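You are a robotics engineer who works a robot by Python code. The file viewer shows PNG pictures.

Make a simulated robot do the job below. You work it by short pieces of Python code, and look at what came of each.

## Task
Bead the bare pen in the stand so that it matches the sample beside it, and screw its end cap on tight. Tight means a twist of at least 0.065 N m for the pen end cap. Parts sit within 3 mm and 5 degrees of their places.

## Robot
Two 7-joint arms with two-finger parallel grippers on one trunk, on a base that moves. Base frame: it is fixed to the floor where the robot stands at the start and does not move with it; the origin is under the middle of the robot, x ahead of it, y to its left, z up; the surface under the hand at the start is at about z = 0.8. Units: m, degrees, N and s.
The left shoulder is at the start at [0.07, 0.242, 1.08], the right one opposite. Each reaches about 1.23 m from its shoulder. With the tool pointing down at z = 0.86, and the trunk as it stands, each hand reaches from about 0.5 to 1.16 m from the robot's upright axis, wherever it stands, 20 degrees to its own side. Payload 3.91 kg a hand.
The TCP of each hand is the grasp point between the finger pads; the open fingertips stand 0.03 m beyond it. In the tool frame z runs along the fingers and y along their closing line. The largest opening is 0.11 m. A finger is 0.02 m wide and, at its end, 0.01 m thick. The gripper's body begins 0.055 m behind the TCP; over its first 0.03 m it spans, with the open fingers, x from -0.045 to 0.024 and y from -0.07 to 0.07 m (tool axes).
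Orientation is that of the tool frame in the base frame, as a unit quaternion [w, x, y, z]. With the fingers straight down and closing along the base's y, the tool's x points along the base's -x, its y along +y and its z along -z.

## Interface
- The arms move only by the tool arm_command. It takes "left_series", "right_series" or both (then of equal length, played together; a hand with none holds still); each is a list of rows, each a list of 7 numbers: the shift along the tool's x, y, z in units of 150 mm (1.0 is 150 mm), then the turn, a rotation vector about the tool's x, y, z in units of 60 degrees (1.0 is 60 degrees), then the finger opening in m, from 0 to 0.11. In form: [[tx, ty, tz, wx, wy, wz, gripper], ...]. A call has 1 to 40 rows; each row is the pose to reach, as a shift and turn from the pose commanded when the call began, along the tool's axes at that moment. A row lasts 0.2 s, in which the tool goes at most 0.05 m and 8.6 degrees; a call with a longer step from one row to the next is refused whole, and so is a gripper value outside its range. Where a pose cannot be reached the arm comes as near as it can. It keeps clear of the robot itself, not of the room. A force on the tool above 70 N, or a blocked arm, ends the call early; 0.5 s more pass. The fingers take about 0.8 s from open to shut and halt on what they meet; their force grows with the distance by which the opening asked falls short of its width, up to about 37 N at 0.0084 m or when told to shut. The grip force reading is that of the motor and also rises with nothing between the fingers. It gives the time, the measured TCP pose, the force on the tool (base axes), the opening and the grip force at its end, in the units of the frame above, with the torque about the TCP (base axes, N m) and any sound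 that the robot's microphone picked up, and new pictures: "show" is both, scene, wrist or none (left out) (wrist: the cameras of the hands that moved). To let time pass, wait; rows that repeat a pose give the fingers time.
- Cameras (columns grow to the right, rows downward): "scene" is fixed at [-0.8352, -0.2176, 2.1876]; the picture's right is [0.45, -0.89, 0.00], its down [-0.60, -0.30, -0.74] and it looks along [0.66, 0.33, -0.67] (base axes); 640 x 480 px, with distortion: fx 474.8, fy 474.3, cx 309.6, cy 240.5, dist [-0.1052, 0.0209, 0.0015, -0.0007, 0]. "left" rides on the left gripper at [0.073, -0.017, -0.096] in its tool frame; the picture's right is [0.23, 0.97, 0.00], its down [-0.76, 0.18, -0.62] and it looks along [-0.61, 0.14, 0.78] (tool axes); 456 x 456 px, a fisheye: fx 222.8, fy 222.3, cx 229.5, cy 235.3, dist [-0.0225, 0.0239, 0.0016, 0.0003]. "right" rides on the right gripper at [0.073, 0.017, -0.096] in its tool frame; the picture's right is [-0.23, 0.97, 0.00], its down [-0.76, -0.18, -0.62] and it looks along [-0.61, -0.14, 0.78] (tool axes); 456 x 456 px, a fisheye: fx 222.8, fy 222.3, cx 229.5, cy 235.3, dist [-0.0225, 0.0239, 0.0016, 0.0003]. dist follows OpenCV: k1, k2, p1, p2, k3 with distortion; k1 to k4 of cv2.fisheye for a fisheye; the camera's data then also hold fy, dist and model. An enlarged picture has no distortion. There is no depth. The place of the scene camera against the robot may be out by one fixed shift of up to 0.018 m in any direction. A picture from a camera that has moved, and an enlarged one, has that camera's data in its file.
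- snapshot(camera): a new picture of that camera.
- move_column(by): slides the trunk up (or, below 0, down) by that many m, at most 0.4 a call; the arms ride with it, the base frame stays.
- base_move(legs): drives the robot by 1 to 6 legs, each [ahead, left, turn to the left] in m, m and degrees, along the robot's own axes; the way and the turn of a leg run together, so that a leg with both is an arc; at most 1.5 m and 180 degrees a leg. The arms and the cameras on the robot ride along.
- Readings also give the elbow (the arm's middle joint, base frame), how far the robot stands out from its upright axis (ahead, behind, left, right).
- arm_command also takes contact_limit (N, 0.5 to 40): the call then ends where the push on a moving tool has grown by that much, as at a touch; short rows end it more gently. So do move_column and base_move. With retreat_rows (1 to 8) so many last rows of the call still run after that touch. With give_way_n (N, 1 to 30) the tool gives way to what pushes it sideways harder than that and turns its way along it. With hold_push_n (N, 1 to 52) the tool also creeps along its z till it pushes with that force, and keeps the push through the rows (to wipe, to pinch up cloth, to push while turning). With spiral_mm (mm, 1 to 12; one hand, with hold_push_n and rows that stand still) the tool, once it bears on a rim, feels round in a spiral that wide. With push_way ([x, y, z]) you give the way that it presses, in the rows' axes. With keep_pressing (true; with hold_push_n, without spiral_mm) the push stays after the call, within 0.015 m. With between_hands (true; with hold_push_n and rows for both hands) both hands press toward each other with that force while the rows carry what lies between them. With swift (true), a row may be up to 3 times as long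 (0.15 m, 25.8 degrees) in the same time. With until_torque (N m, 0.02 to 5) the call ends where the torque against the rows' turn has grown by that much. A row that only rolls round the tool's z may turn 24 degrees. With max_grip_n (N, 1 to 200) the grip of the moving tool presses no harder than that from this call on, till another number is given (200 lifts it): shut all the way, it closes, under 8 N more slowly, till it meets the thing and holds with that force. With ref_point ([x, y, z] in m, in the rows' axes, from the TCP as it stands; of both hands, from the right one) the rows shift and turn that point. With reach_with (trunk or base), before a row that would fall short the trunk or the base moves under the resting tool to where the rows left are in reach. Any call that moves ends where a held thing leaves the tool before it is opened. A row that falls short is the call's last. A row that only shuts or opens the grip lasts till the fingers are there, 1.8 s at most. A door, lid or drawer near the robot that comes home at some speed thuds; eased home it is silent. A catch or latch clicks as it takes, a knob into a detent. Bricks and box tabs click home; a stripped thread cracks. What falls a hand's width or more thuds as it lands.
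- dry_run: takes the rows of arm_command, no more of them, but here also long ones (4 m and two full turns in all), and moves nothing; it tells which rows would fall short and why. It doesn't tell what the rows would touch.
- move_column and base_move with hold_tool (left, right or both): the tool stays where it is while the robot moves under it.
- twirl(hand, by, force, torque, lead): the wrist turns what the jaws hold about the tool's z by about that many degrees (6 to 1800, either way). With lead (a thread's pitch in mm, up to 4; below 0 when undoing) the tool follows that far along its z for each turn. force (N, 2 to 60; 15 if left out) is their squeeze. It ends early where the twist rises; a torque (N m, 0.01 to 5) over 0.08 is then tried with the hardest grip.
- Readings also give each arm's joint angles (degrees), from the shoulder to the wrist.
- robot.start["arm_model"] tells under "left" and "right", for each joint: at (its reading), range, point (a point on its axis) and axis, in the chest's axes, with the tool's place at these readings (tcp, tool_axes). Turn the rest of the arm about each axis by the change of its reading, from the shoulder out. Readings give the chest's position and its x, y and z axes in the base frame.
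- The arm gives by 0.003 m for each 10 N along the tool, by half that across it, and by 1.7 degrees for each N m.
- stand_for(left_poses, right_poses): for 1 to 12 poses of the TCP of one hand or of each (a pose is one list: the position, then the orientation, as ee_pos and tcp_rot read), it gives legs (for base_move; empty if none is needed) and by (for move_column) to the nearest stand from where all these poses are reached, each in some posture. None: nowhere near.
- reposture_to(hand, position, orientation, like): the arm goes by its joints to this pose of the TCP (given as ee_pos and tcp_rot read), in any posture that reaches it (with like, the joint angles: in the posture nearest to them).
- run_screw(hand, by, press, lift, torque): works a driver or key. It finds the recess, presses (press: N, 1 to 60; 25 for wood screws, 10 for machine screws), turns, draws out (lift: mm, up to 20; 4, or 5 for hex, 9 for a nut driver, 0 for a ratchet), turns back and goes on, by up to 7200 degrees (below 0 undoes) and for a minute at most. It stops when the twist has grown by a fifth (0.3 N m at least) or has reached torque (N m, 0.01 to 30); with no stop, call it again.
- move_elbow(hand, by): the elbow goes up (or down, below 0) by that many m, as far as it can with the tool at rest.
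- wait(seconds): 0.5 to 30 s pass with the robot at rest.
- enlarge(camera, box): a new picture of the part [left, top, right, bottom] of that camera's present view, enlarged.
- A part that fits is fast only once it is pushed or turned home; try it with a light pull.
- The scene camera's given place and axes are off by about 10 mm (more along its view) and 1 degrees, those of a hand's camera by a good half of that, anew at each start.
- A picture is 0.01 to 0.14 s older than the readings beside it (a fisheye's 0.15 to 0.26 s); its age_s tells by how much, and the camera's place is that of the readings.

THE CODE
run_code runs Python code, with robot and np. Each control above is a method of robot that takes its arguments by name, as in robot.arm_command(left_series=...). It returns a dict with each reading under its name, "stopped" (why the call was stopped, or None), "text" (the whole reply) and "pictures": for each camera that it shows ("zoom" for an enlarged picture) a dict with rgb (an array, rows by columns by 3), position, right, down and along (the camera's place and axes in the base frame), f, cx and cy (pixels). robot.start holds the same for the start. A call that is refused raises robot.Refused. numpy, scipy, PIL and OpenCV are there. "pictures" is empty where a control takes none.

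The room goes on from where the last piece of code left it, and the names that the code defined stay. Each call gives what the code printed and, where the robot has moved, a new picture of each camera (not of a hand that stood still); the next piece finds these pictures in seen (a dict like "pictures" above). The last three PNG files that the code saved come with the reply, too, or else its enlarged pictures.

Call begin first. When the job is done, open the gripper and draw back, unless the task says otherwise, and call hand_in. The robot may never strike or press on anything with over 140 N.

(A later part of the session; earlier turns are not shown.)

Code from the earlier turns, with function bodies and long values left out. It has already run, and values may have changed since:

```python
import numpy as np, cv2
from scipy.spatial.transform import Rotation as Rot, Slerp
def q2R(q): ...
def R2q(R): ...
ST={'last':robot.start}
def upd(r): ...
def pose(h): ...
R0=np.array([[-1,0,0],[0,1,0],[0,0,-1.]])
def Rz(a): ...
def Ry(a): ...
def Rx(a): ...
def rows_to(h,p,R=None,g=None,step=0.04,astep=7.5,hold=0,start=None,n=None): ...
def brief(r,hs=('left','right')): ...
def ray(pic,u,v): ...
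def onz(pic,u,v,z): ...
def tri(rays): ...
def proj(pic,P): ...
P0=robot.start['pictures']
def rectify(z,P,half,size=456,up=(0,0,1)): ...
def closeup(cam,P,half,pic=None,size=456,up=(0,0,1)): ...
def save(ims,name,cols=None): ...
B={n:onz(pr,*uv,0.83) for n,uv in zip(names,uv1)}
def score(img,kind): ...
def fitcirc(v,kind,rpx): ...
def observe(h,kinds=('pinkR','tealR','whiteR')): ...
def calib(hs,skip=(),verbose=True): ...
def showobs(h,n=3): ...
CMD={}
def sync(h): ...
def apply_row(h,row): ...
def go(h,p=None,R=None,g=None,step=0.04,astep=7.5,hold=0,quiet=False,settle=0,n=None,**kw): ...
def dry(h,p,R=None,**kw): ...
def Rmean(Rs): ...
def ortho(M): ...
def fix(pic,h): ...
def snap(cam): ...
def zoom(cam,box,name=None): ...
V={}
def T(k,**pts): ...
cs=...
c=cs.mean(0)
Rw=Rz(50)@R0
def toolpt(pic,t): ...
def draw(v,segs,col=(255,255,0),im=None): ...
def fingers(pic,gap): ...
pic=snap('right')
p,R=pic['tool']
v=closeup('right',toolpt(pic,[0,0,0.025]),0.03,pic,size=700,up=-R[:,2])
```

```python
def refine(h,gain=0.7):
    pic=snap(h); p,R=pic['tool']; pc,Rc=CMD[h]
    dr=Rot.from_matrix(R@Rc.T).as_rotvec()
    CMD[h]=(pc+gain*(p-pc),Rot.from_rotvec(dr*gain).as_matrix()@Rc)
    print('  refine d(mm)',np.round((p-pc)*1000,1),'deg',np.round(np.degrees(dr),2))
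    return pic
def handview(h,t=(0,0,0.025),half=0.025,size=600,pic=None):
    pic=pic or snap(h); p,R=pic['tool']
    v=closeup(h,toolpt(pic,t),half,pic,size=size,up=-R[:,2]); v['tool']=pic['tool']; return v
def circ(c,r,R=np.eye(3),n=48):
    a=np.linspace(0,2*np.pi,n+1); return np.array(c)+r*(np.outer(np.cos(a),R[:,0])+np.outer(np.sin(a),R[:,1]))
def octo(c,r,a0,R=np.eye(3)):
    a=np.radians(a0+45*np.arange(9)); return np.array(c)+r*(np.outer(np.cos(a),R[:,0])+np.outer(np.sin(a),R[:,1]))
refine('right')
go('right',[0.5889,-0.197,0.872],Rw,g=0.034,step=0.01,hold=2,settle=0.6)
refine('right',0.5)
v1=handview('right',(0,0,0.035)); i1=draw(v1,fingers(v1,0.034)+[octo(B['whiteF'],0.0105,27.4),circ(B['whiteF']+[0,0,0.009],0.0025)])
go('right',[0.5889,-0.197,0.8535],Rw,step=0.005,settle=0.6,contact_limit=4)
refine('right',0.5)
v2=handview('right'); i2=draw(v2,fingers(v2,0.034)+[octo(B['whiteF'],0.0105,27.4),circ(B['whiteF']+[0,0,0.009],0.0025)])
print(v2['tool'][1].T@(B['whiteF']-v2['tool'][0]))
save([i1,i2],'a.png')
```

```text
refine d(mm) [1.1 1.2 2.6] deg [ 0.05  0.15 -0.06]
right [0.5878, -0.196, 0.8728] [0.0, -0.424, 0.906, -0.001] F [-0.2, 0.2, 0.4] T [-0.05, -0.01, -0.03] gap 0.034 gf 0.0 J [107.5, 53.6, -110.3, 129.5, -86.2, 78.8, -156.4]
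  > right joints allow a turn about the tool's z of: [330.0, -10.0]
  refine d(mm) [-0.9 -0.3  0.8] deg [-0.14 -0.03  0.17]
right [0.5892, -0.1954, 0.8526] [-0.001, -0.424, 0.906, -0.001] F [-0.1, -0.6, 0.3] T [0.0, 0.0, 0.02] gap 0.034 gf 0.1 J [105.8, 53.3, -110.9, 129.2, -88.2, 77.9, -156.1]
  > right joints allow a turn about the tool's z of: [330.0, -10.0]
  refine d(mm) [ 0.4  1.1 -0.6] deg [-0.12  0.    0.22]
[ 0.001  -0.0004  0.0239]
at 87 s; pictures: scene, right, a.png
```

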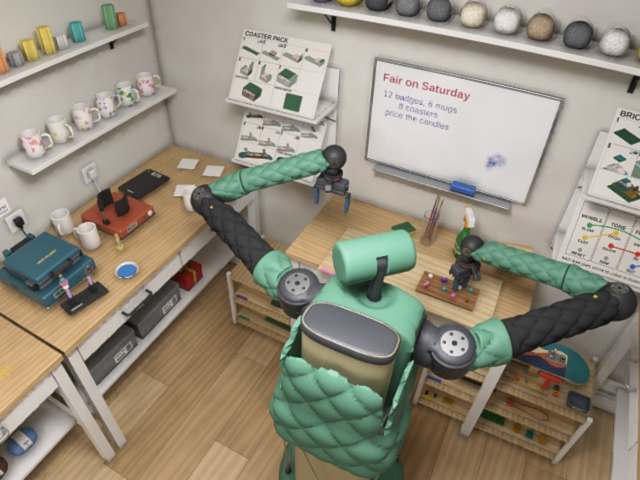

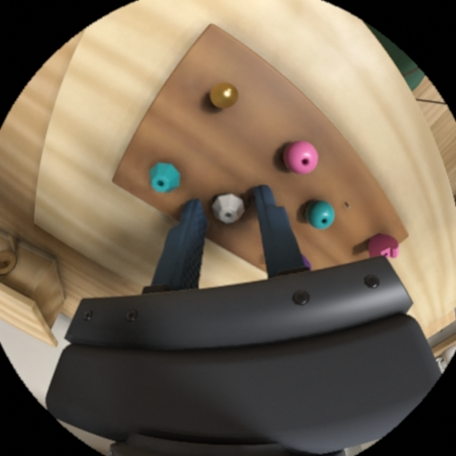

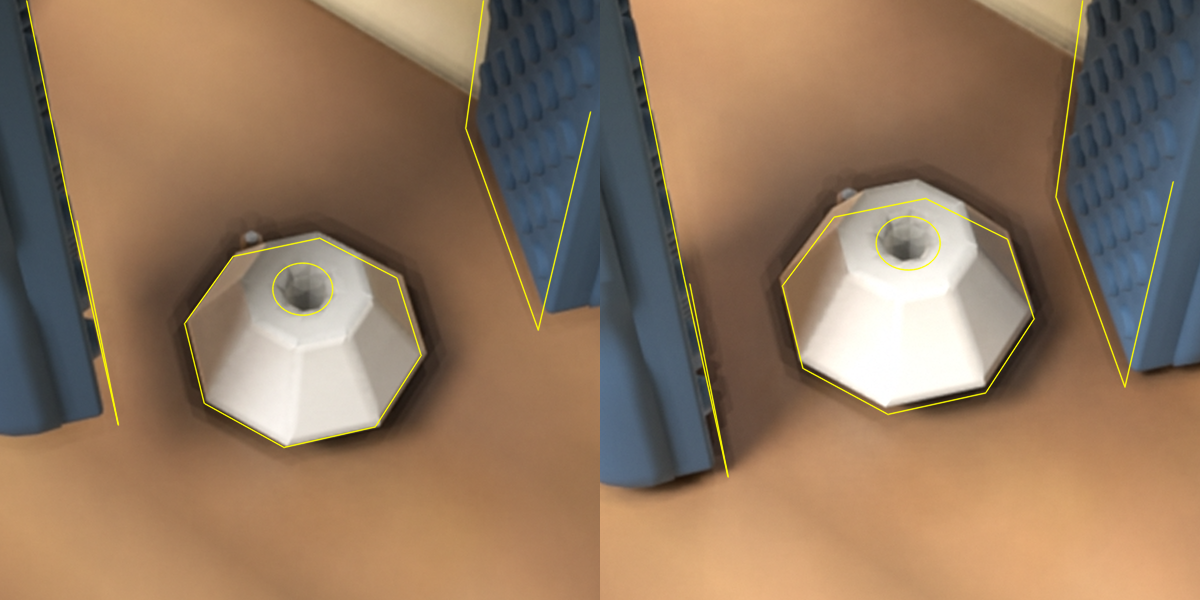

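```python
go('right',g=0.021,hold=2)
go('right',g=0.0,hold=3,max_grip_n=20,settle=0.6)
v1=handview('right')
p,R=CMD['right']
go('right',p+[0,0,0.012],step=0.004,quiet=True)
go('right',p+[0,0,0.06],step=0.02,settle=0.6)
v2=handview('right')
save([v1,v2],'a.png')
```

```text
right [0.5892, -0.1949, 0.8529] [-0.001, -0.424, 0.906, -0.001] F [-0.4, 0.8, -0.9] T [-0.02, 0.0, 0.0] gap 0.0211 gf 0.1 J [105.8, 53.2, -110.9, 129.2, -88.1, 77.9, -156.0]
  > right joints allow a turn about the tool's z of: [330.0, -10.0]
right [0.5891, -0.1965, 0.8538] [0.002, -0.424, 0.906, -0.002] F [-0.1, 1.0, -0.1] T [-0.01, -0.04, 0.02] gap 0.0197 gf 18.0 J [105.8, 53.4, -110.8, 129.4, -88.5, 77.8, -156.0]
  > right joints allow a turn about the tool's z of: [330.0, -10.0]
right [0.5871, -0.1962, 0.9129] [0.002, -0.424, 0.906, -0.002] F [0.2, 0.0, 0.9] T [-0.01, 0.0, -0.01] gap 0.0197 gf 17.9 J [110.3, 54.0, -107.8, 129.5, -82.3, 81.5, -157.0]
  > right joints allow a turn about the tool's z of: [330.0, -10.0]
at 93 s; pictures: scene, right, a.png
```

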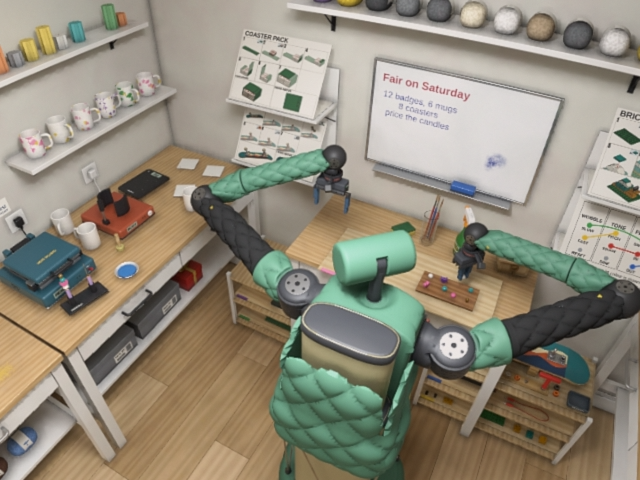

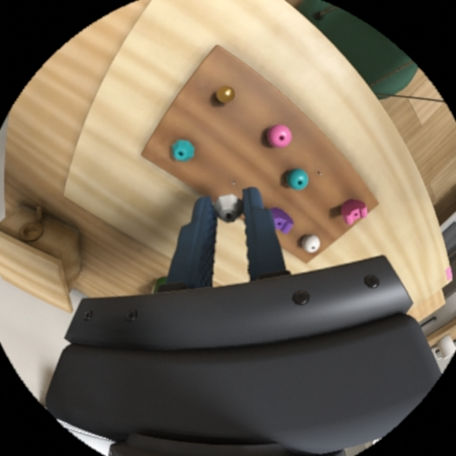

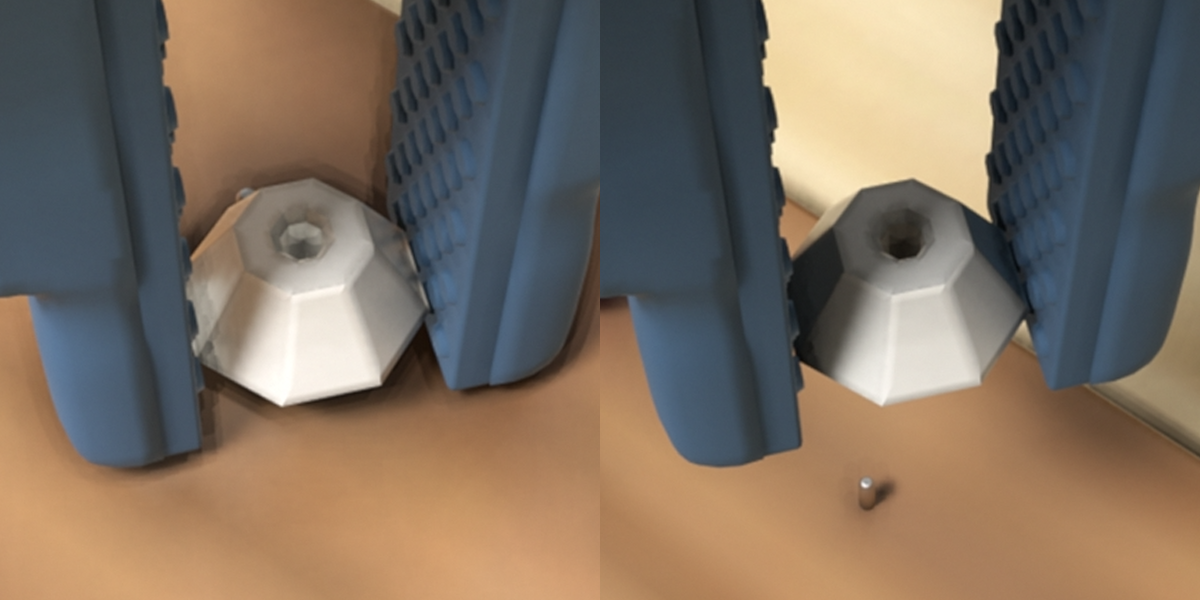

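```python
go('right',[0.58,-0.17,1.08],R0,settle=0.5)
S=seen['scene']
for u,v in [(0,479),(120,457),(320,479),(639,479),(220,278),(233,322),(560,462),(465,437)]:
    print((u,v),onz(S,u,v,0.0))
sync('left')
Rl=Rz(110)@Ry(-35)@R0
dry('left',[0.35,0.5,1.15],Rl)
```

```text
right [0.5799, -0.1687, 1.0807] [0.002, 0.002, 1.0, -0.002] F [0.8, -0.7, 0.1] T [0.0, -0.01, 0.01] gap 0.0197 gf 18.0 J [124.4, 50.2, -103.5, 125.1, -65.3, 88.7, -107.7]
  > right joints allow a turn about the tool's z of: [300.0, -70.0]
(0, 479) [-0.7808  1.4089  0.    ]
(120, 457) [-0.4222  0.9837  0.    ]
(320, 479) [-0.0786  0.111   0.    ]
(639, 479) [ 0.5431 -1.2362  0.    ]
(220, 278) [0.7538 1.2195 0.    ]
(233, 322) [0.4966 0.9509 0.    ]
(560, 462) [ 0.4726 -0.8748  0.    ]
(465, 437) [ 0.4047 -0.4297  0.    ]
left hand would fall short: row 10, 11, 12, 13, 14, 15, 16 (row 10: joint 1, 6 at its end (1 is at the shoulder); short by 0.016 m and 7.0 degrees; another posture of the arm reaches the last pose; with reach_with the robot looks for a place from which the rows are in reach)
at 95 s; pictures: scene, right
```

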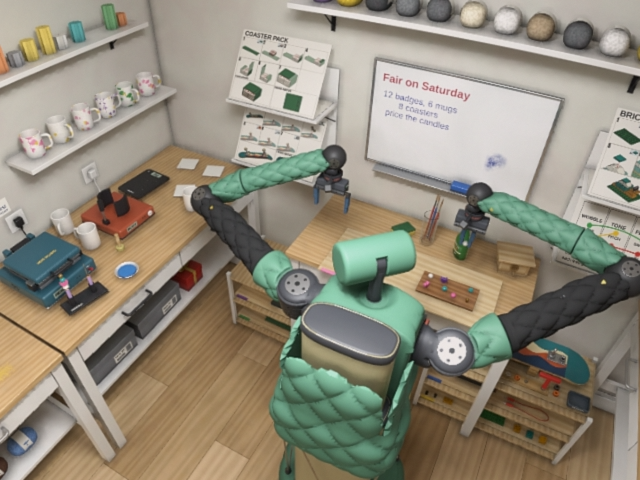

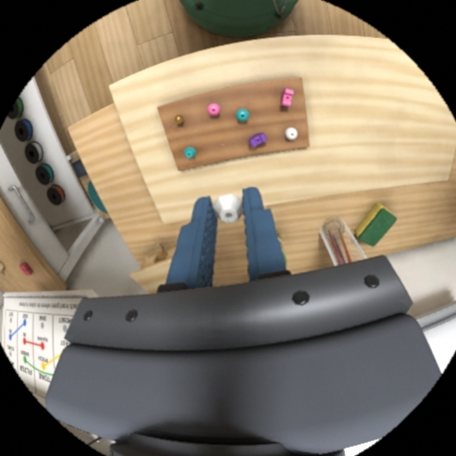

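```python
for p,R in [([0.4,0.55,1.15],Rz(-40)@Ry(50)@R0),([0.4,0.55,1.15],Rz(-70)@Ry(50)@R0),([0.4,0.6,1.15],Rz(-60)@Ry(35)@R0),([0.35,0.6,1.2],Rx(40)@Rz(-30)@R0),([0.4,0.6,1.15],Ry(50)@R0),([0.4,0.6,1.15],Rz(110)@R0)]:
    dry('left',p,R)
```

```text
left hand would fall short: row 5, 6, 7, 8, 9 (row 5: joint 3, 6 at its end (1 is at the shoulder); short by 0.016 m and 4.0 degrees; another posture of the arm reaches the last pose; with reach_with the robot looks for a place from which the rows are in reach)
left hand would fall short: row 7, 8, 9, 10, 11, 12 (row 7: joint 1, 3, 6 at its end (1 is at the shoulder); short by 0.023 m and 8.0 degrees; another posture of the arm reaches the last pose; with reach_with the robot looks for a place from which the rows are in reach)
left hand would fall short: row 5, 6, 7, 8, 9, 10 (row 5: joint 1, 3, 6 at its end (1 is at the shoulder); short by 0.006 m and 1.0 degrees; another posture of the arm reaches the last pose; with reach_with the robot looks for a place from which the rows are in reach)
left hand would fall short: row 4, 5, 6, 7, 8 (row 4: joint 1, 6 at its end (1 is at the shoulder); short by 0.028 m and 4.0 degrees; another posture of the arm reaches the last pose; with reach_with the robot looks for a place from which the rows are in reach)
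left hand would fall short: row 4, 5, 6, 7, 8 (row 4: joint 1, 3, 6 at its end (1 is at the shoulder); short by 0.008 m and 1.0 degrees; another posture of the arm reaches the last pose; with reach_with the robot looks for a place from which the rows are in reach)
left hand would fall short: row 9, 10, 11, 12, 13, 14, 15 (row 9: joint 6 at its end (1 is at the shoulder); short by 0.006 m and 2.0 degrees; another posture of the arm reaches the last pose; with reach_with the robot looks for a place from which the rows are in reach)
at 95 s; pictures: scene
```

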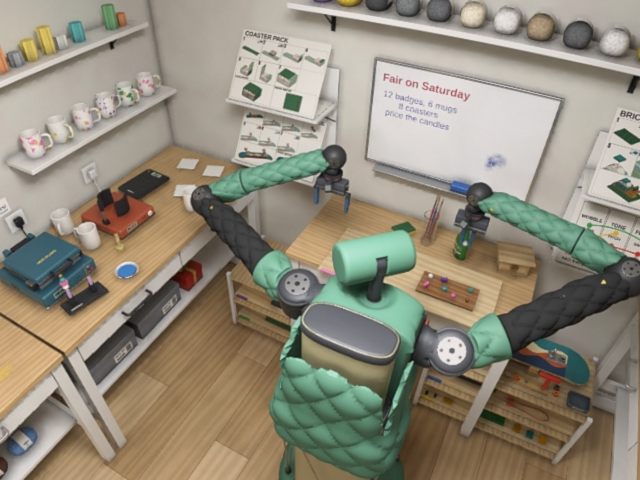

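```python
Rl=Rz(50)@Ry(-50)@R0
r=dry('left',[0.62,0.35,1.2],Rl)
if 'every row' in r['text']:
    r=go('left',[0.62,0.35,1.2],Rl,settle=0.5)
L=ST['last']; print(L['left_elbow'],L['right_elbow'],L['stands out'],L['robot x, y, heading'],L['chest position'])
```

```text
every row is in reach
left [0.6208, 0.3499, 1.199] [0.385, -0.379, 0.822, 0.177] F [0.4, -0.5, 0.6] T [0.0, 0.03, 0.03] gap 0.1103 gf 0.0 J [134.9, 58.7, -106.8, 129.0, 73.2, -112.8, 105.7]
  > left joints allow a turn about the tool's z of: [280.0, -60.0]
[0.298, 0.6841, 1.2778] [0.3819, -0.6355, 1.2679] [0.689, 0.27, 0.772, 0.72] [-0.0012, 0.0002, -0.2] [0.0074, 0.0005, 1.0638]
at 99 s; pictures: scene, left
```

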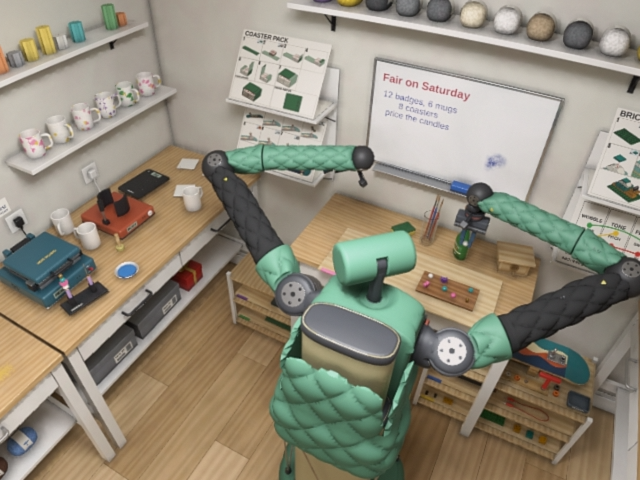

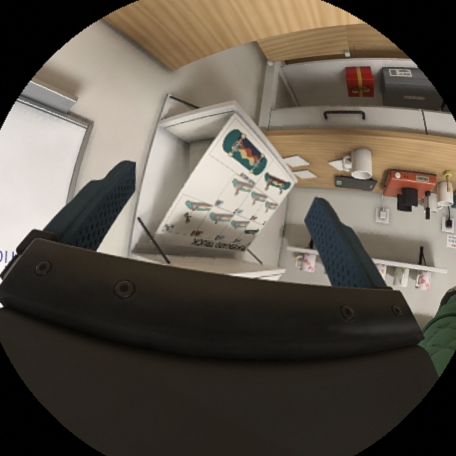

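```python
def drive(legs,**kw):
    r=upd(robot.base_move(legs=legs,**kw)); brief(r); print(r['robot x, y, heading'],r['left_elbow'],r['right_elbow'],r['stands out'])
    upd(robot.wait(seconds=0.6)); sync('left'); sync('right'); return r
r=drive([[-0.15,0.1,0],[0,0,50]])
```

```text
left [-0.0189, 0.7996, 1.1996] [-0.274, 0.691, -0.585, -0.324] F [-0.2, 0.8, 0.0] T [0.03, 0.01, 0.01] gap 0.1103 gf 0.2 J [134.9, 58.6, -106.8, 129.0, 73.2, -112.8, 105.8]
right [0.3544, 0.4366, 1.0799] [-0.001, -0.424, 0.906, 0.002] F [-0.7, 0.2, 0.3] T [0.0, 0.01, 0.0] gap 0.0197 gf 17.7 J [124.3, 50.4, -103.4, 125.1, -65.1, 88.7, -108.0]
[-0.1486, 0.0962, 50.3] [-0.4817, 0.7671, 1.2774] [0.5888, -0.0131, 1.2683] [0.689, 0.27, 0.771, 0.722]
at 103 s; pictures: scene, right, left
```

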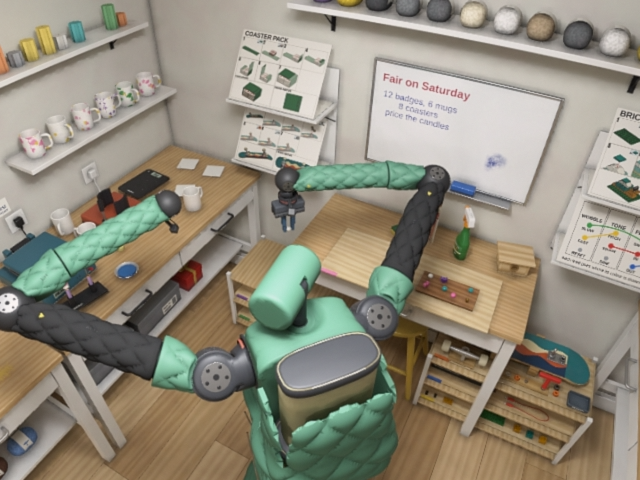

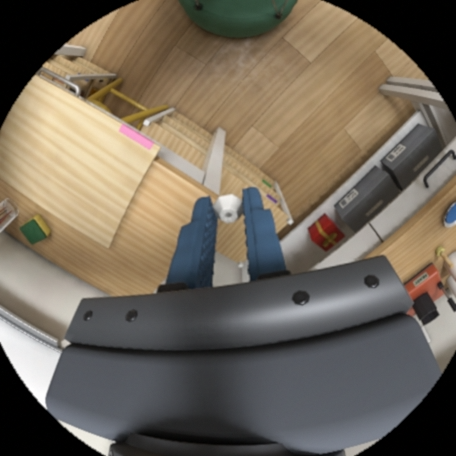

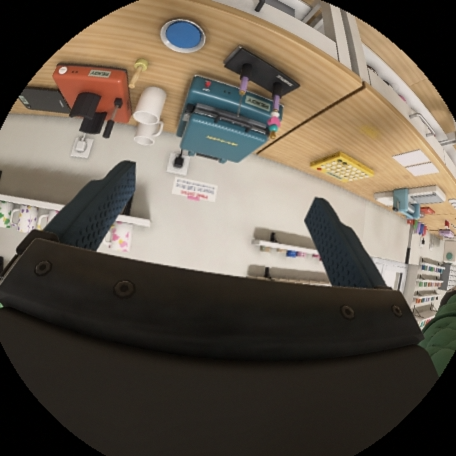

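```python
pl=snap('left'); S=P0['scene']
pb=tri([ray(pl,243,92),ray(S,89,275)]); ps=tri([ray(pl,275,113),ray(S,68,289)]); print(pb,ps)
v1=closeup('left',ps[0],0.07,pl,size=600); v2=closeup('left',pb[0],0.07,pl,size=600)
z=zoom('left',[160,160,230,230]); 
save([v1,v2,cv2.resize(z['rgb'][::-1,::-1],(600,600))],'a.png')
```

```text
(array([-0.091 ,  1.1323,  0.8424]), [0.010247367736994624, 0.010247367736994811]) (array([-0.19  ,  1.1422,  0.857 ]), [0.005809325793256177, 0.005809325793255927])
at 103 s; pictures: a.png
```

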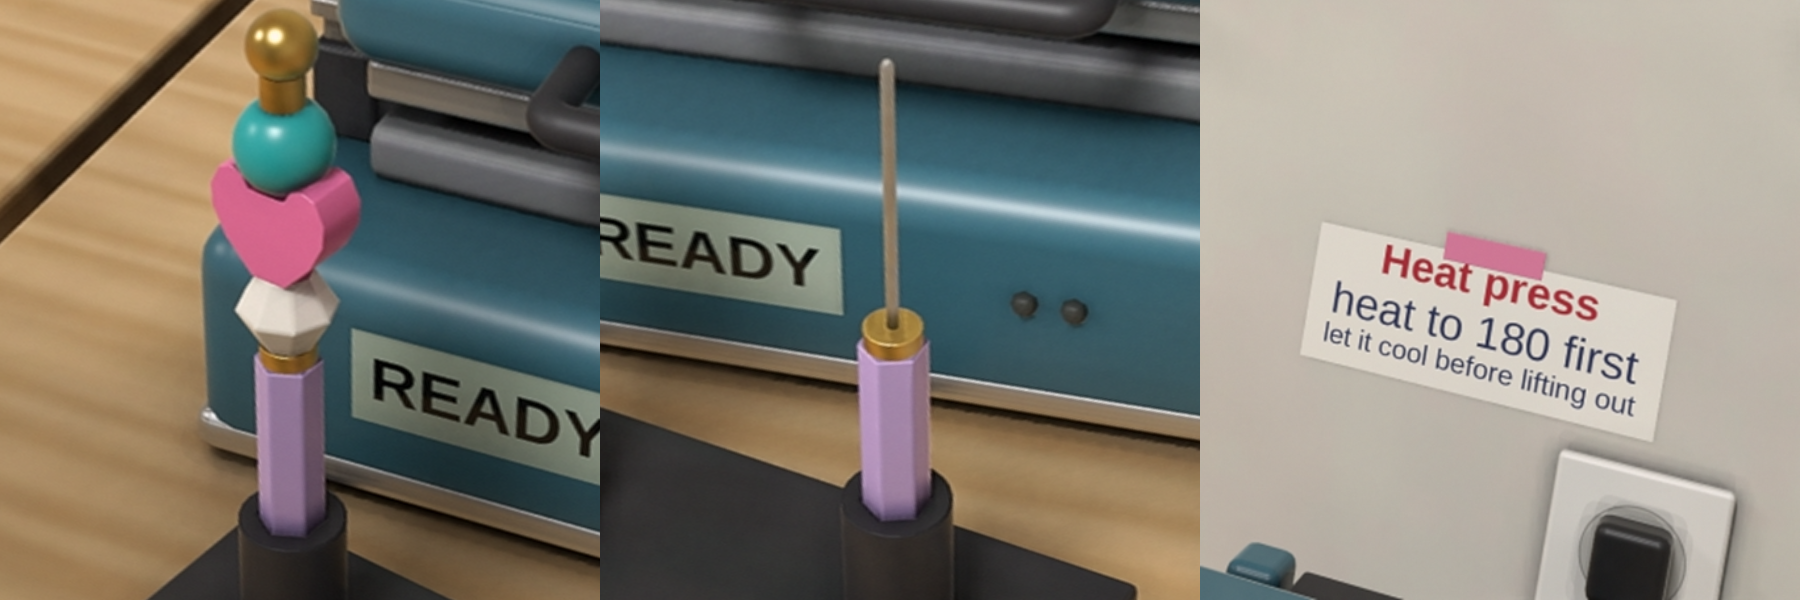

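```python
p,R=CMD['left']
for a in (50,40,30):
    r=dry('left',p,Rz(a)@R)
    if 'every row' in r['text']:
        go('left',p,Rz(a)@R); break
print(ST['last']['left_elbow'])
```

```text
every row is in reach
left [-0.0188, 0.7998, 1.1982] [-0.11, 0.874, -0.237, -0.411] F [0.1, -0.1, -1.2] T [-0.01, -0.01, 0.0] gap 0.1103 gf 0.1 J [153.3, 37.4, -140.0, 114.9, 105.8, -115.9, 146.3]
  > left joints allow a turn about the tool's z of: [310.0, -20.0]
[-0.3815, 0.679, 1.4487]
at 106 s; pictures: scene, left
```

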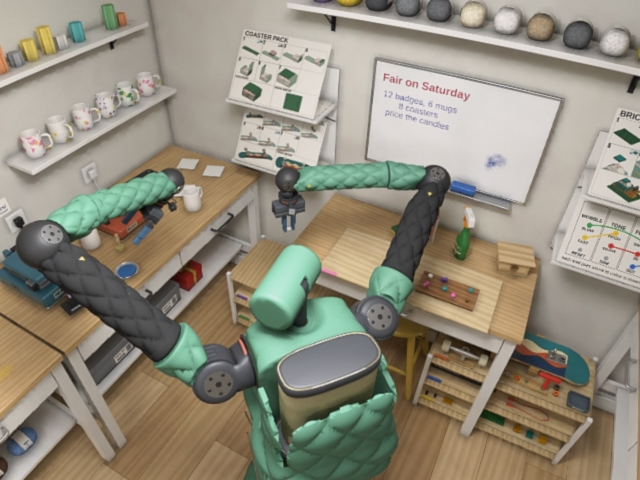

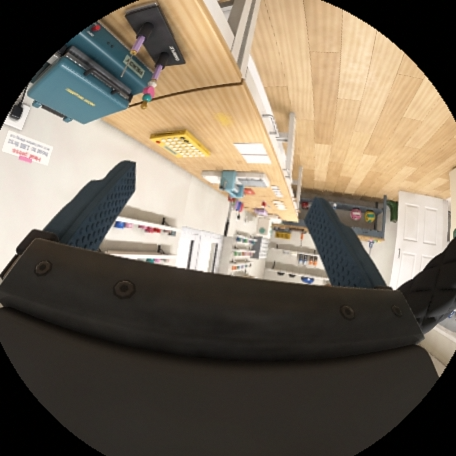

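```python
def base():
    x,y,t=ST['last']['robot x, y, heading']; return np.array([x,y,0]),t
def rel(p):
    b,t=base(); return b+Rz(t)@np.array(p)
b,t=base()
p,R=CMD['left']
go('left',p,Rz(-50)@R,quiet=True)
r=dry('left',rel([0.6,0.28,1.15]),Rz(t)@R0)
go('left',rel([0.6,0.28,1.15]),Rz(t)@R0)
def legs_to(x,y,th):
    b,t=base(); d=Rz(-th)@(np.array([x,y,0])-b); return [[0,0,float(th-t)],[float(d[0]),float(d[1]),0]]
print(legs_to(-0.2,0.43,90))
r=drive(legs_to(-0.2,0.43,90))
```

```text
every row is in reach
left [0.0177, 0.738, 1.1492] [0.0, -0.426, 0.905, -0.002] F [-0.5, -0.3, 1.4] T [-0.03, -0.01, -0.03] gap 0.1103 gf 0.0 J [140.0, 57.5, -116.2, 119.6, 120.1, -92.7, 57.1]
  > left joints allow a turn about the tool's z of: [230.0, -120.0]
[[0, 0, 39.7], [0.3338, 0.05140000000000008, 0]]
left [-0.4664, 1.0316, 1.1494] [0.001, -0.704, 0.71, -0.002] F [-0.1, 0.5, -0.5] T [0.04, 0.01, 0.0] gap 0.1103 gf 0.1 J [140.0, 57.4, -116.1, 119.6, 120.2, -92.7, 57.2]
right [-0.0171, 1.0076, 1.0795] [-0.001, -0.703, 0.712, 0.001] F [0.4, -0.2, 1.1] T [0.0, 0.02, -0.01] gap 0.0197 gf 17.9 J [124.3, 50.3, -103.4, 125.1, -65.1, 88.6, -108.0]
[-0.1944, 0.4267, 89.3] [-0.8699, 0.7263, 1.2998] [0.4476, 0.8067, 1.2672] [0.654, 0.27, 0.773, 0.721]
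at 117 s; pictures: scene, right, left
```

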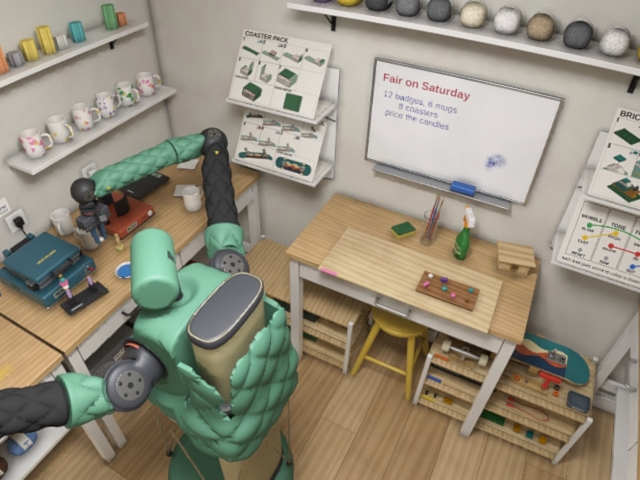

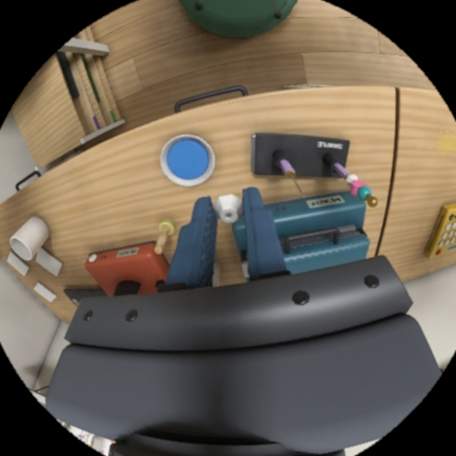

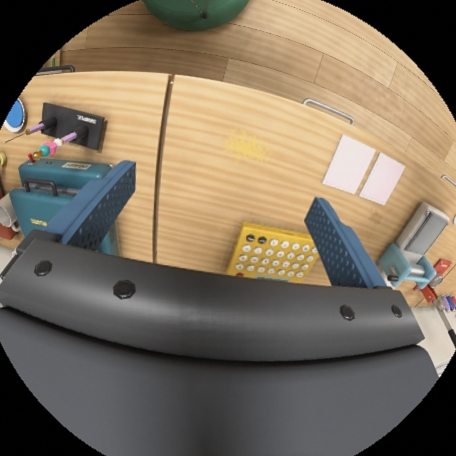

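```python
pr=snap('right'); pl=snap('left')
tip=tri([ray(pr,302,194),ray(pl,6,143)]); col=tri([ray(pr,290,174),ray(pl,29,132)]); sc=tri([ray(pr,372,201),ray(pl,34,157)]); st=tri([ray(pr,363,194),ray(pl,45,152)])
print(tip,col,sc,st,sep='\n')
RP=Rz(90)@R0
mid=(tip[0]+col[0])/2
save([closeup('right',mid,0.05,pr,size=500),closeup('right',st[0]-[0,0,0.015],0.05,pr,size=500),closeup('left',mid,0.05,pl,size=500),closeup('left',st[0]-[0,0,0.015],0.05,pl,size=500)],'a.png',2)
```

```text
(array([-0.0827,  1.0557,  0.9748]), [0.0017335911815636227, 0.0017335911815639518])
(array([-0.0832,  1.0559,  0.9154]), [0.00011024136661617864, 0.00011024136661583851])
(array([-0.1658,  1.0742,  0.9855]), [0.002068215722602659, 0.002068215722602691])
(array([-0.1672,  1.0772,  0.9603]), [0.00030377967693162003, 0.0003037796769319771])
at 117 s; pictures: a.png
```

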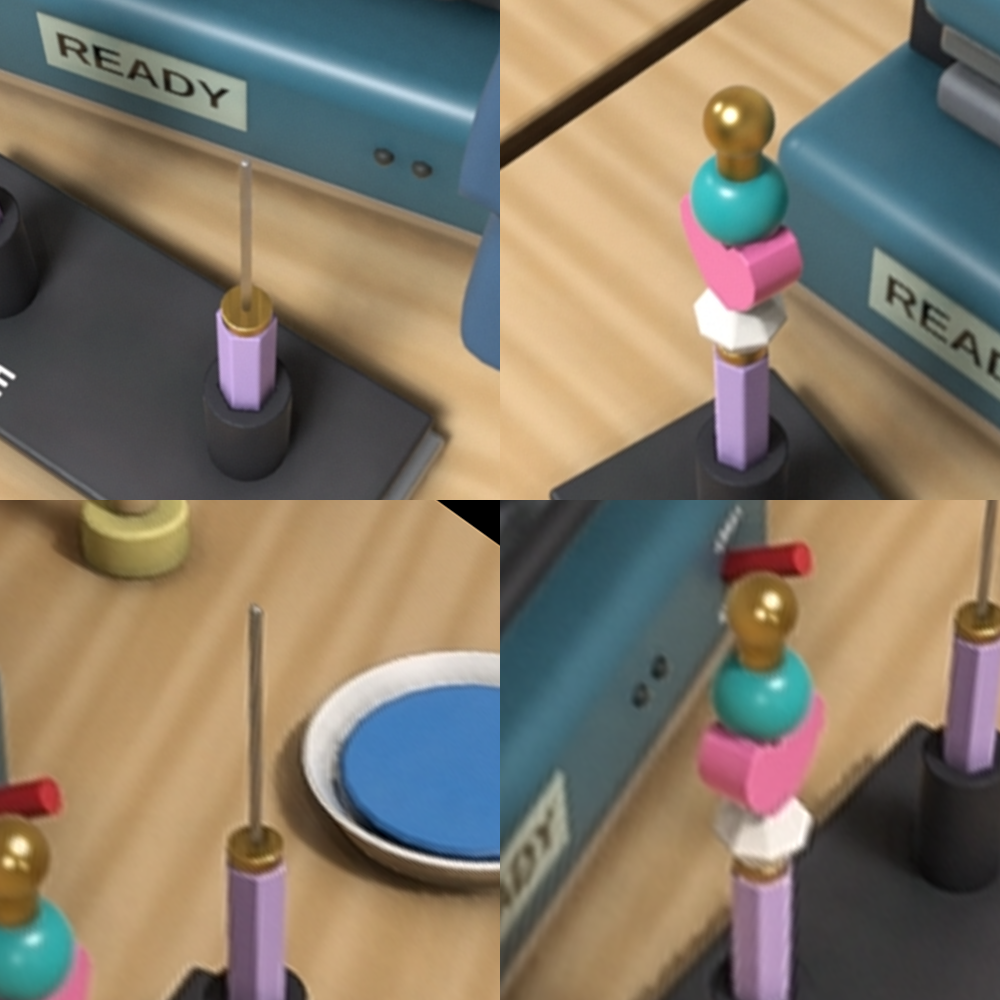

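```python
TIP=np.array([-0.083,1.056,0.975]); SAM=np.array([-0.167,1.076,0.945])
W=[];WS=[]
dry('right',[-0.083,1.056,1.045],RP)
for yaw in (130,90,45,0):
    go('right',[-0.083,1.056,1.045],Rz(yaw)@R0,settle=0.8,quiet=True)
    pic=refine('right',0.5)
    W.append(closeup('right',TIP-[0,0,0.03],0.03,pic,size=456))
    WS.append(closeup('right',SAM,0.04,pic,size=456))
save(W+WS,'a.png',4)
print(ST['last']['right_elbow'],ST['last']['right_joint angles'])
```

```text
every row is in reach
  refine d(mm) [0.9 0.7 2.1] deg [-0.15 -0.02 -0.16]
  refine d(mm) [-0.6 -0.8 -1. ] deg [ 0.38 -0.07  0.12]
  refine d(mm) [-0.1 -0.3  0.6] deg [ 0.11 -0.05 -0.06]
  refine d(mm) [0.1 0.6 0.1] deg [-0.24 -0.12 -0.  ]
[0.3663, 0.8457, 1.3336] [129.1, 38.9, -115.2, 119.0, -63.3, 77.6, -20.2]
at 127 s; pictures: scene, right, a.png
```

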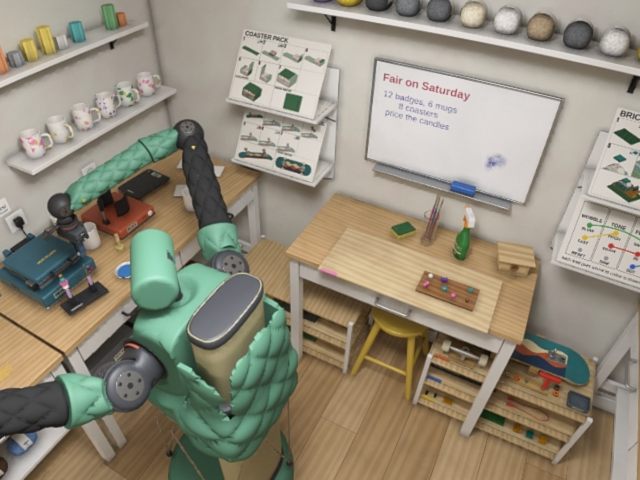

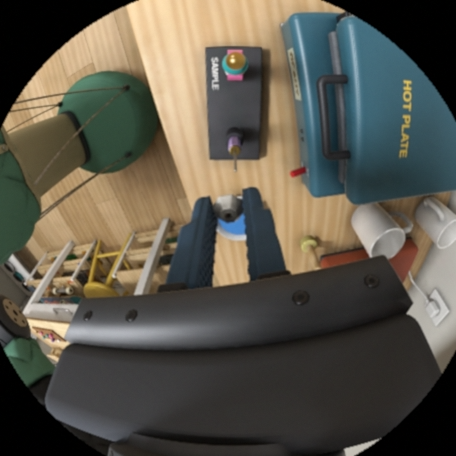

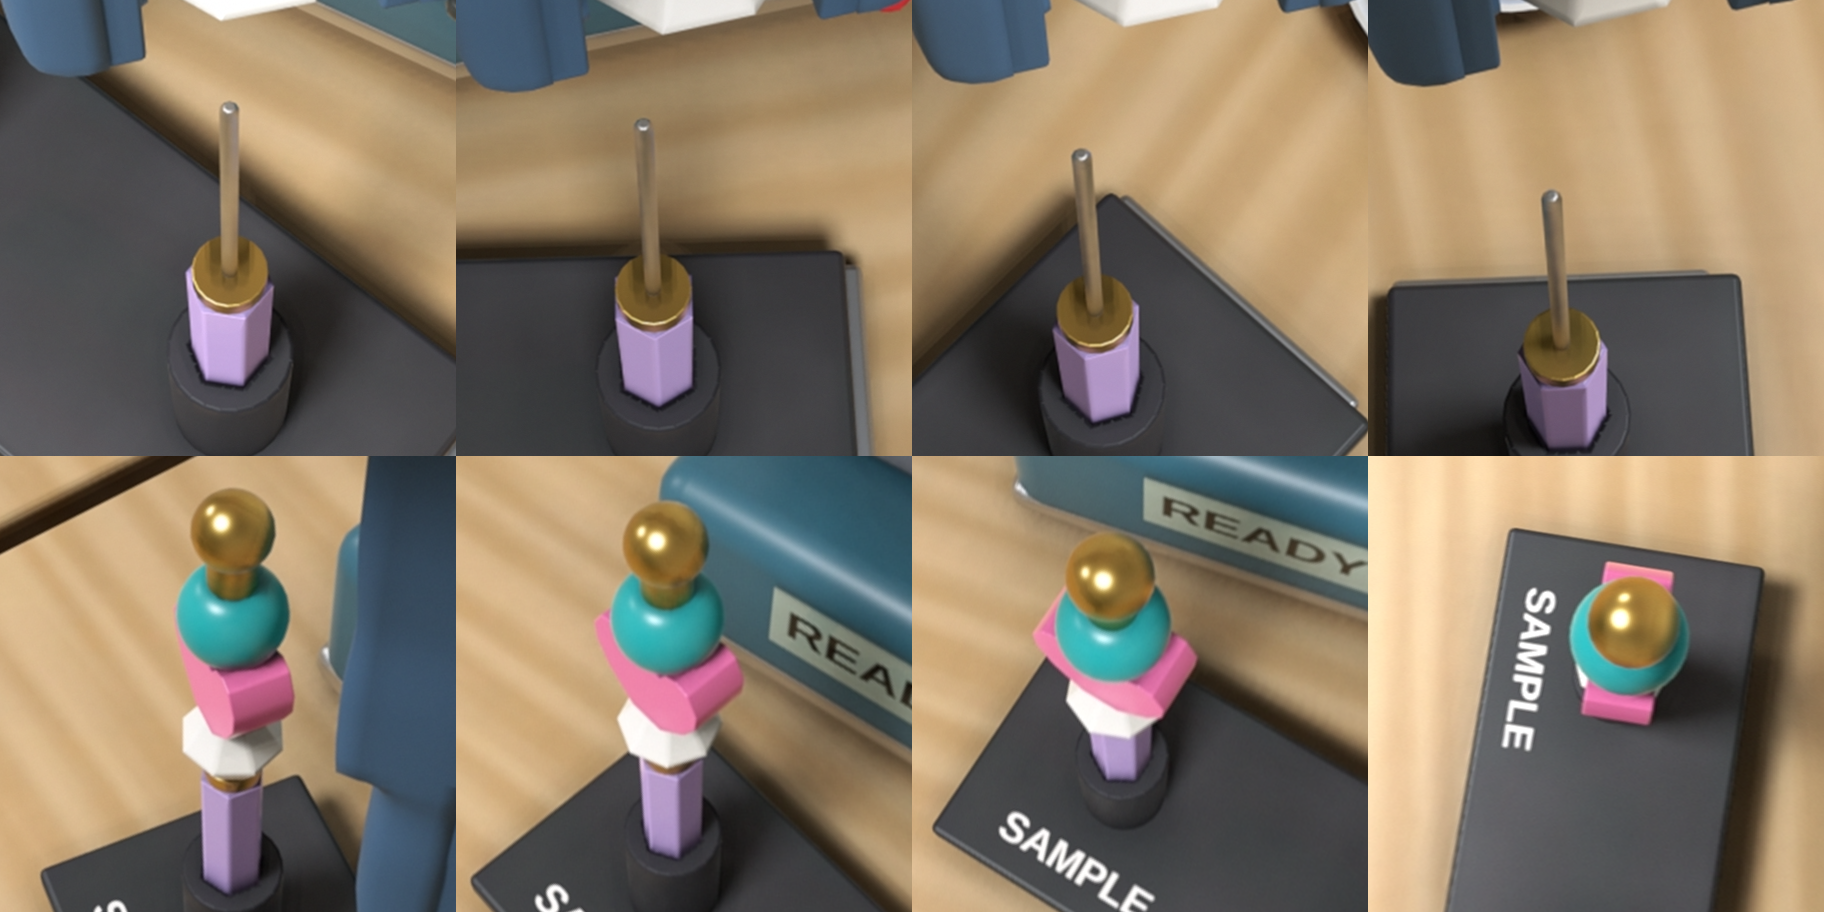

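```python
def TW(Ws,pts,row=0,sz=456):
    rays=[ray(Ws[i],u-sz*i,w-sz*row) for i,(u,w) in pts.items()]
    p,e=tri(rays); return p,np.round(np.array(e)*1000,2)
tip=TW(W,{0:(229,107),1:(643,124),2:(1082,155),3:(1551,196)}); print('tip',tip)
foot=TW(W,{0:(230,270),1:(653,288),2:(1095,310),3:(1562,343)}); print('foot',foot)
d=tip[0]-foot[0]; print('lean',np.degrees(d[:2]/d[2]))
print('s cap',TW(WS,{0:(232,531),1:(666,544),2:(1110,577),3:(1634,622)},1))
print('s teal',TW(WS,{0:(233,613),1:(667,620),2:(1113,625),3:(1629,636)},1))
v=WS[3]
a=[onz(v,u-1368,w-456,0.95) for u,w in [(1607,563),(1672,573),(1649,724),(1582,714)]]; print(np.array(a))
for i,j in [(0,3),(1,2)]: d=a[i]-a[j]; print('heart axis',np.degrees(np.arctan2(d[1],d[0])))
a=[onz(v,u-1368,w-456,0.83) for u,w in [(1511,530),(1449,905),(1764,570),(1712,905)]]
for i,j in [(0,1),(2,3)]: d=a[i]-a[j]; print('stand axis',np.degrees(np.arctan2(d[1],d[0])))
print('white corner',TW(WS,{0:(230,779),1:(701,763)},1),TW(WS,{1:(658,767),2:(1130,737)},1))
for i,pts in {0:[(183,751),(228,779),(273,770),(283,741)],1:[(618,722),(625,753),(661,768),(702,762),(720,733)],2:[(1067,702),(1091,728),(1130,737),(1160,720)]}.items():
    print(np.array([onz(WS[i],u-456*i,w-456,foot[0][2]+0.009) for u,w in pts]))
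```

```text
tip (array([-0.0861,  1.0622,  0.9674]), array([0.32, 0.62, 0.24, 0.12]))
foot (array([-0.086 ,  1.0622,  0.9068]), array([0.37, 0.55, 0.22, 0.08]))
lean [-0.1142 -0.0091]
s cap (array([-0.1742,  1.0821,  0.974 ]), array([0.16, 0.44, 0.28, 0.13]))
s teal (array([-0.1742,  1.0821,  0.9524]), array([0.5 , 0.71, 0.31, 0.06]))
[[-0.1873  1.0792  0.95  ]
 [-0.1849  1.0903  0.95  ]
 [-0.1592  1.0847  0.95  ]
 [-0.1616  1.0734  0.95  ]]
heart axis 167.08399884456983
heart axis 167.62109715434235
stand axis 167.39665361741314
stand axis 167.1890870578414
white corner (array([-0.1608,  1.0724,  0.9257]), array([0.55, 0.55])) (array([-0.1686,  1.0718,  0.9183]), array([1.27, 1.27]))
[[-0.1762  1.072   0.9158]
 [-0.1658  1.0752  0.9158]
 [-0.1623  1.0834  0.9158]
 [-0.1665  1.0891  0.9158]]
[[-0.1823  1.0753  0.9158]
 [-0.1771  1.0705  0.9158]
 [-0.1694  1.0719  0.9158]
 [-0.1636  1.0775  0.9158]
 [-0.1643  1.0848  0.9158]]
[[-0.1824  1.0763  0.9158]
 [-0.1761  1.0727  0.9158]
 [-0.1681  1.0735  0.9158]
 [-0.1636  1.0787  0.9158]]
at 127 s; pictures: none, as the robot has not moved
```

```python
TIP=tip[0].copy(); FOOT=foot[0].copy(); SAM=np.array([-0.1742,1.0821,0.945])
ov=[draw(WS[i],[octo([SAM[0],SAM[1],0.9155],0.0105,167.3)]) for i in range(3)]
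Rb=Rz(99.8)@R0
go('right',[TIP[0],TIP[1],1.03],Rb,quiet=True)
def leftcam(az,dist,z,tilt=60):
    u=np.array([np.cos(np.radians(az)),np.sin(np.radians(az)),0])
    return np.array([TIP[0],TIP[1],z])+u*dist, Rz(az-180)@Ry(-tilt)@R0
pL,RL=leftcam(205,0.16,1.0)
print(pL); r=dry('left',pL,RL)
save(ov,'a.png')
```

```text
[-0.2311  0.9945  1.    ]
every row is in reach
at 130 s; pictures: scene, right, a.png
```

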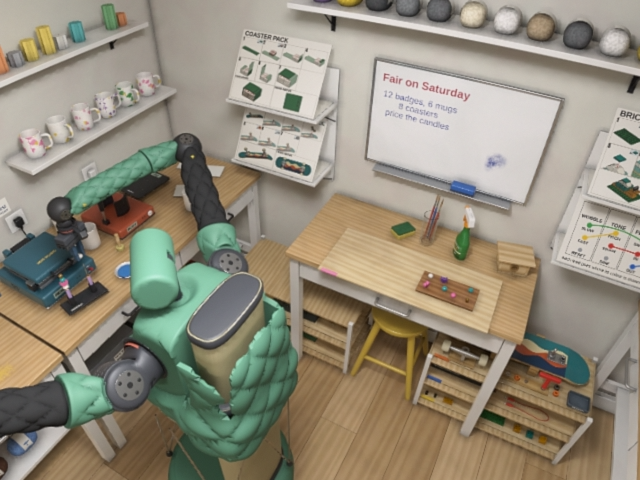

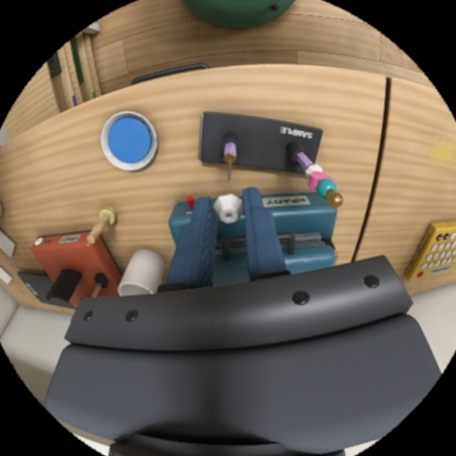

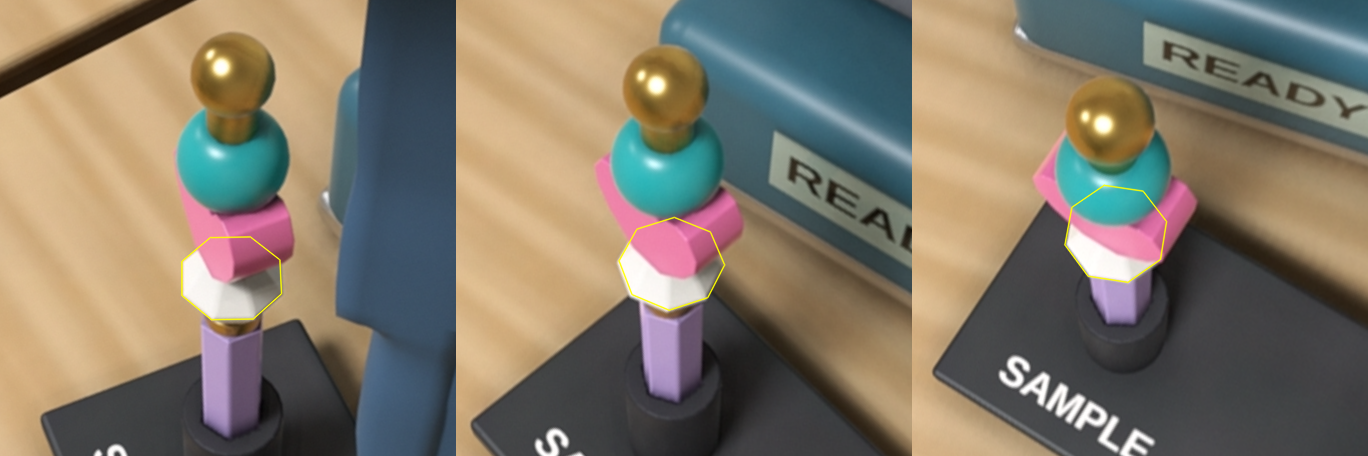

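```python
go('left',pL+[-0.05,-0.02,0.05],RL,g=0.08,quiet=True)
go('left',pL,RL,step=0.02,settle=0.8)
print(ST['last']['left_elbow'])
pr=refine('right',0.5); pl=snap('left')
hv=handview('right',half=0.02,pic=pr)
lv=closeup('left',TIP+[0,0,0.015],0.04,pl,size=600)
sv=closeup('left',SAM,0.045,pl,size=600)
save([hv,lv,sv],'a.png')
```

```text
left [-0.2321, 0.9944, 0.9992] [0.488, -0.189, 0.845, 0.109] F [0.2, -0.4, -0.2] T [0.01, 0.02, -0.02] gap 0.08 gf 0.0 J [110.0, 57.1, -106.9, 141.2, 60.7, -27.5, 41.8]
  > left joints allow a turn about the tool's z of: [310.0, -140.0]
[-0.8651, 0.8178, 1.1657]
  refine d(mm) [0.  0.8 1.1] deg [-0.04 -0.08  0.05]
at 136 s; pictures: scene, left, a.png
```

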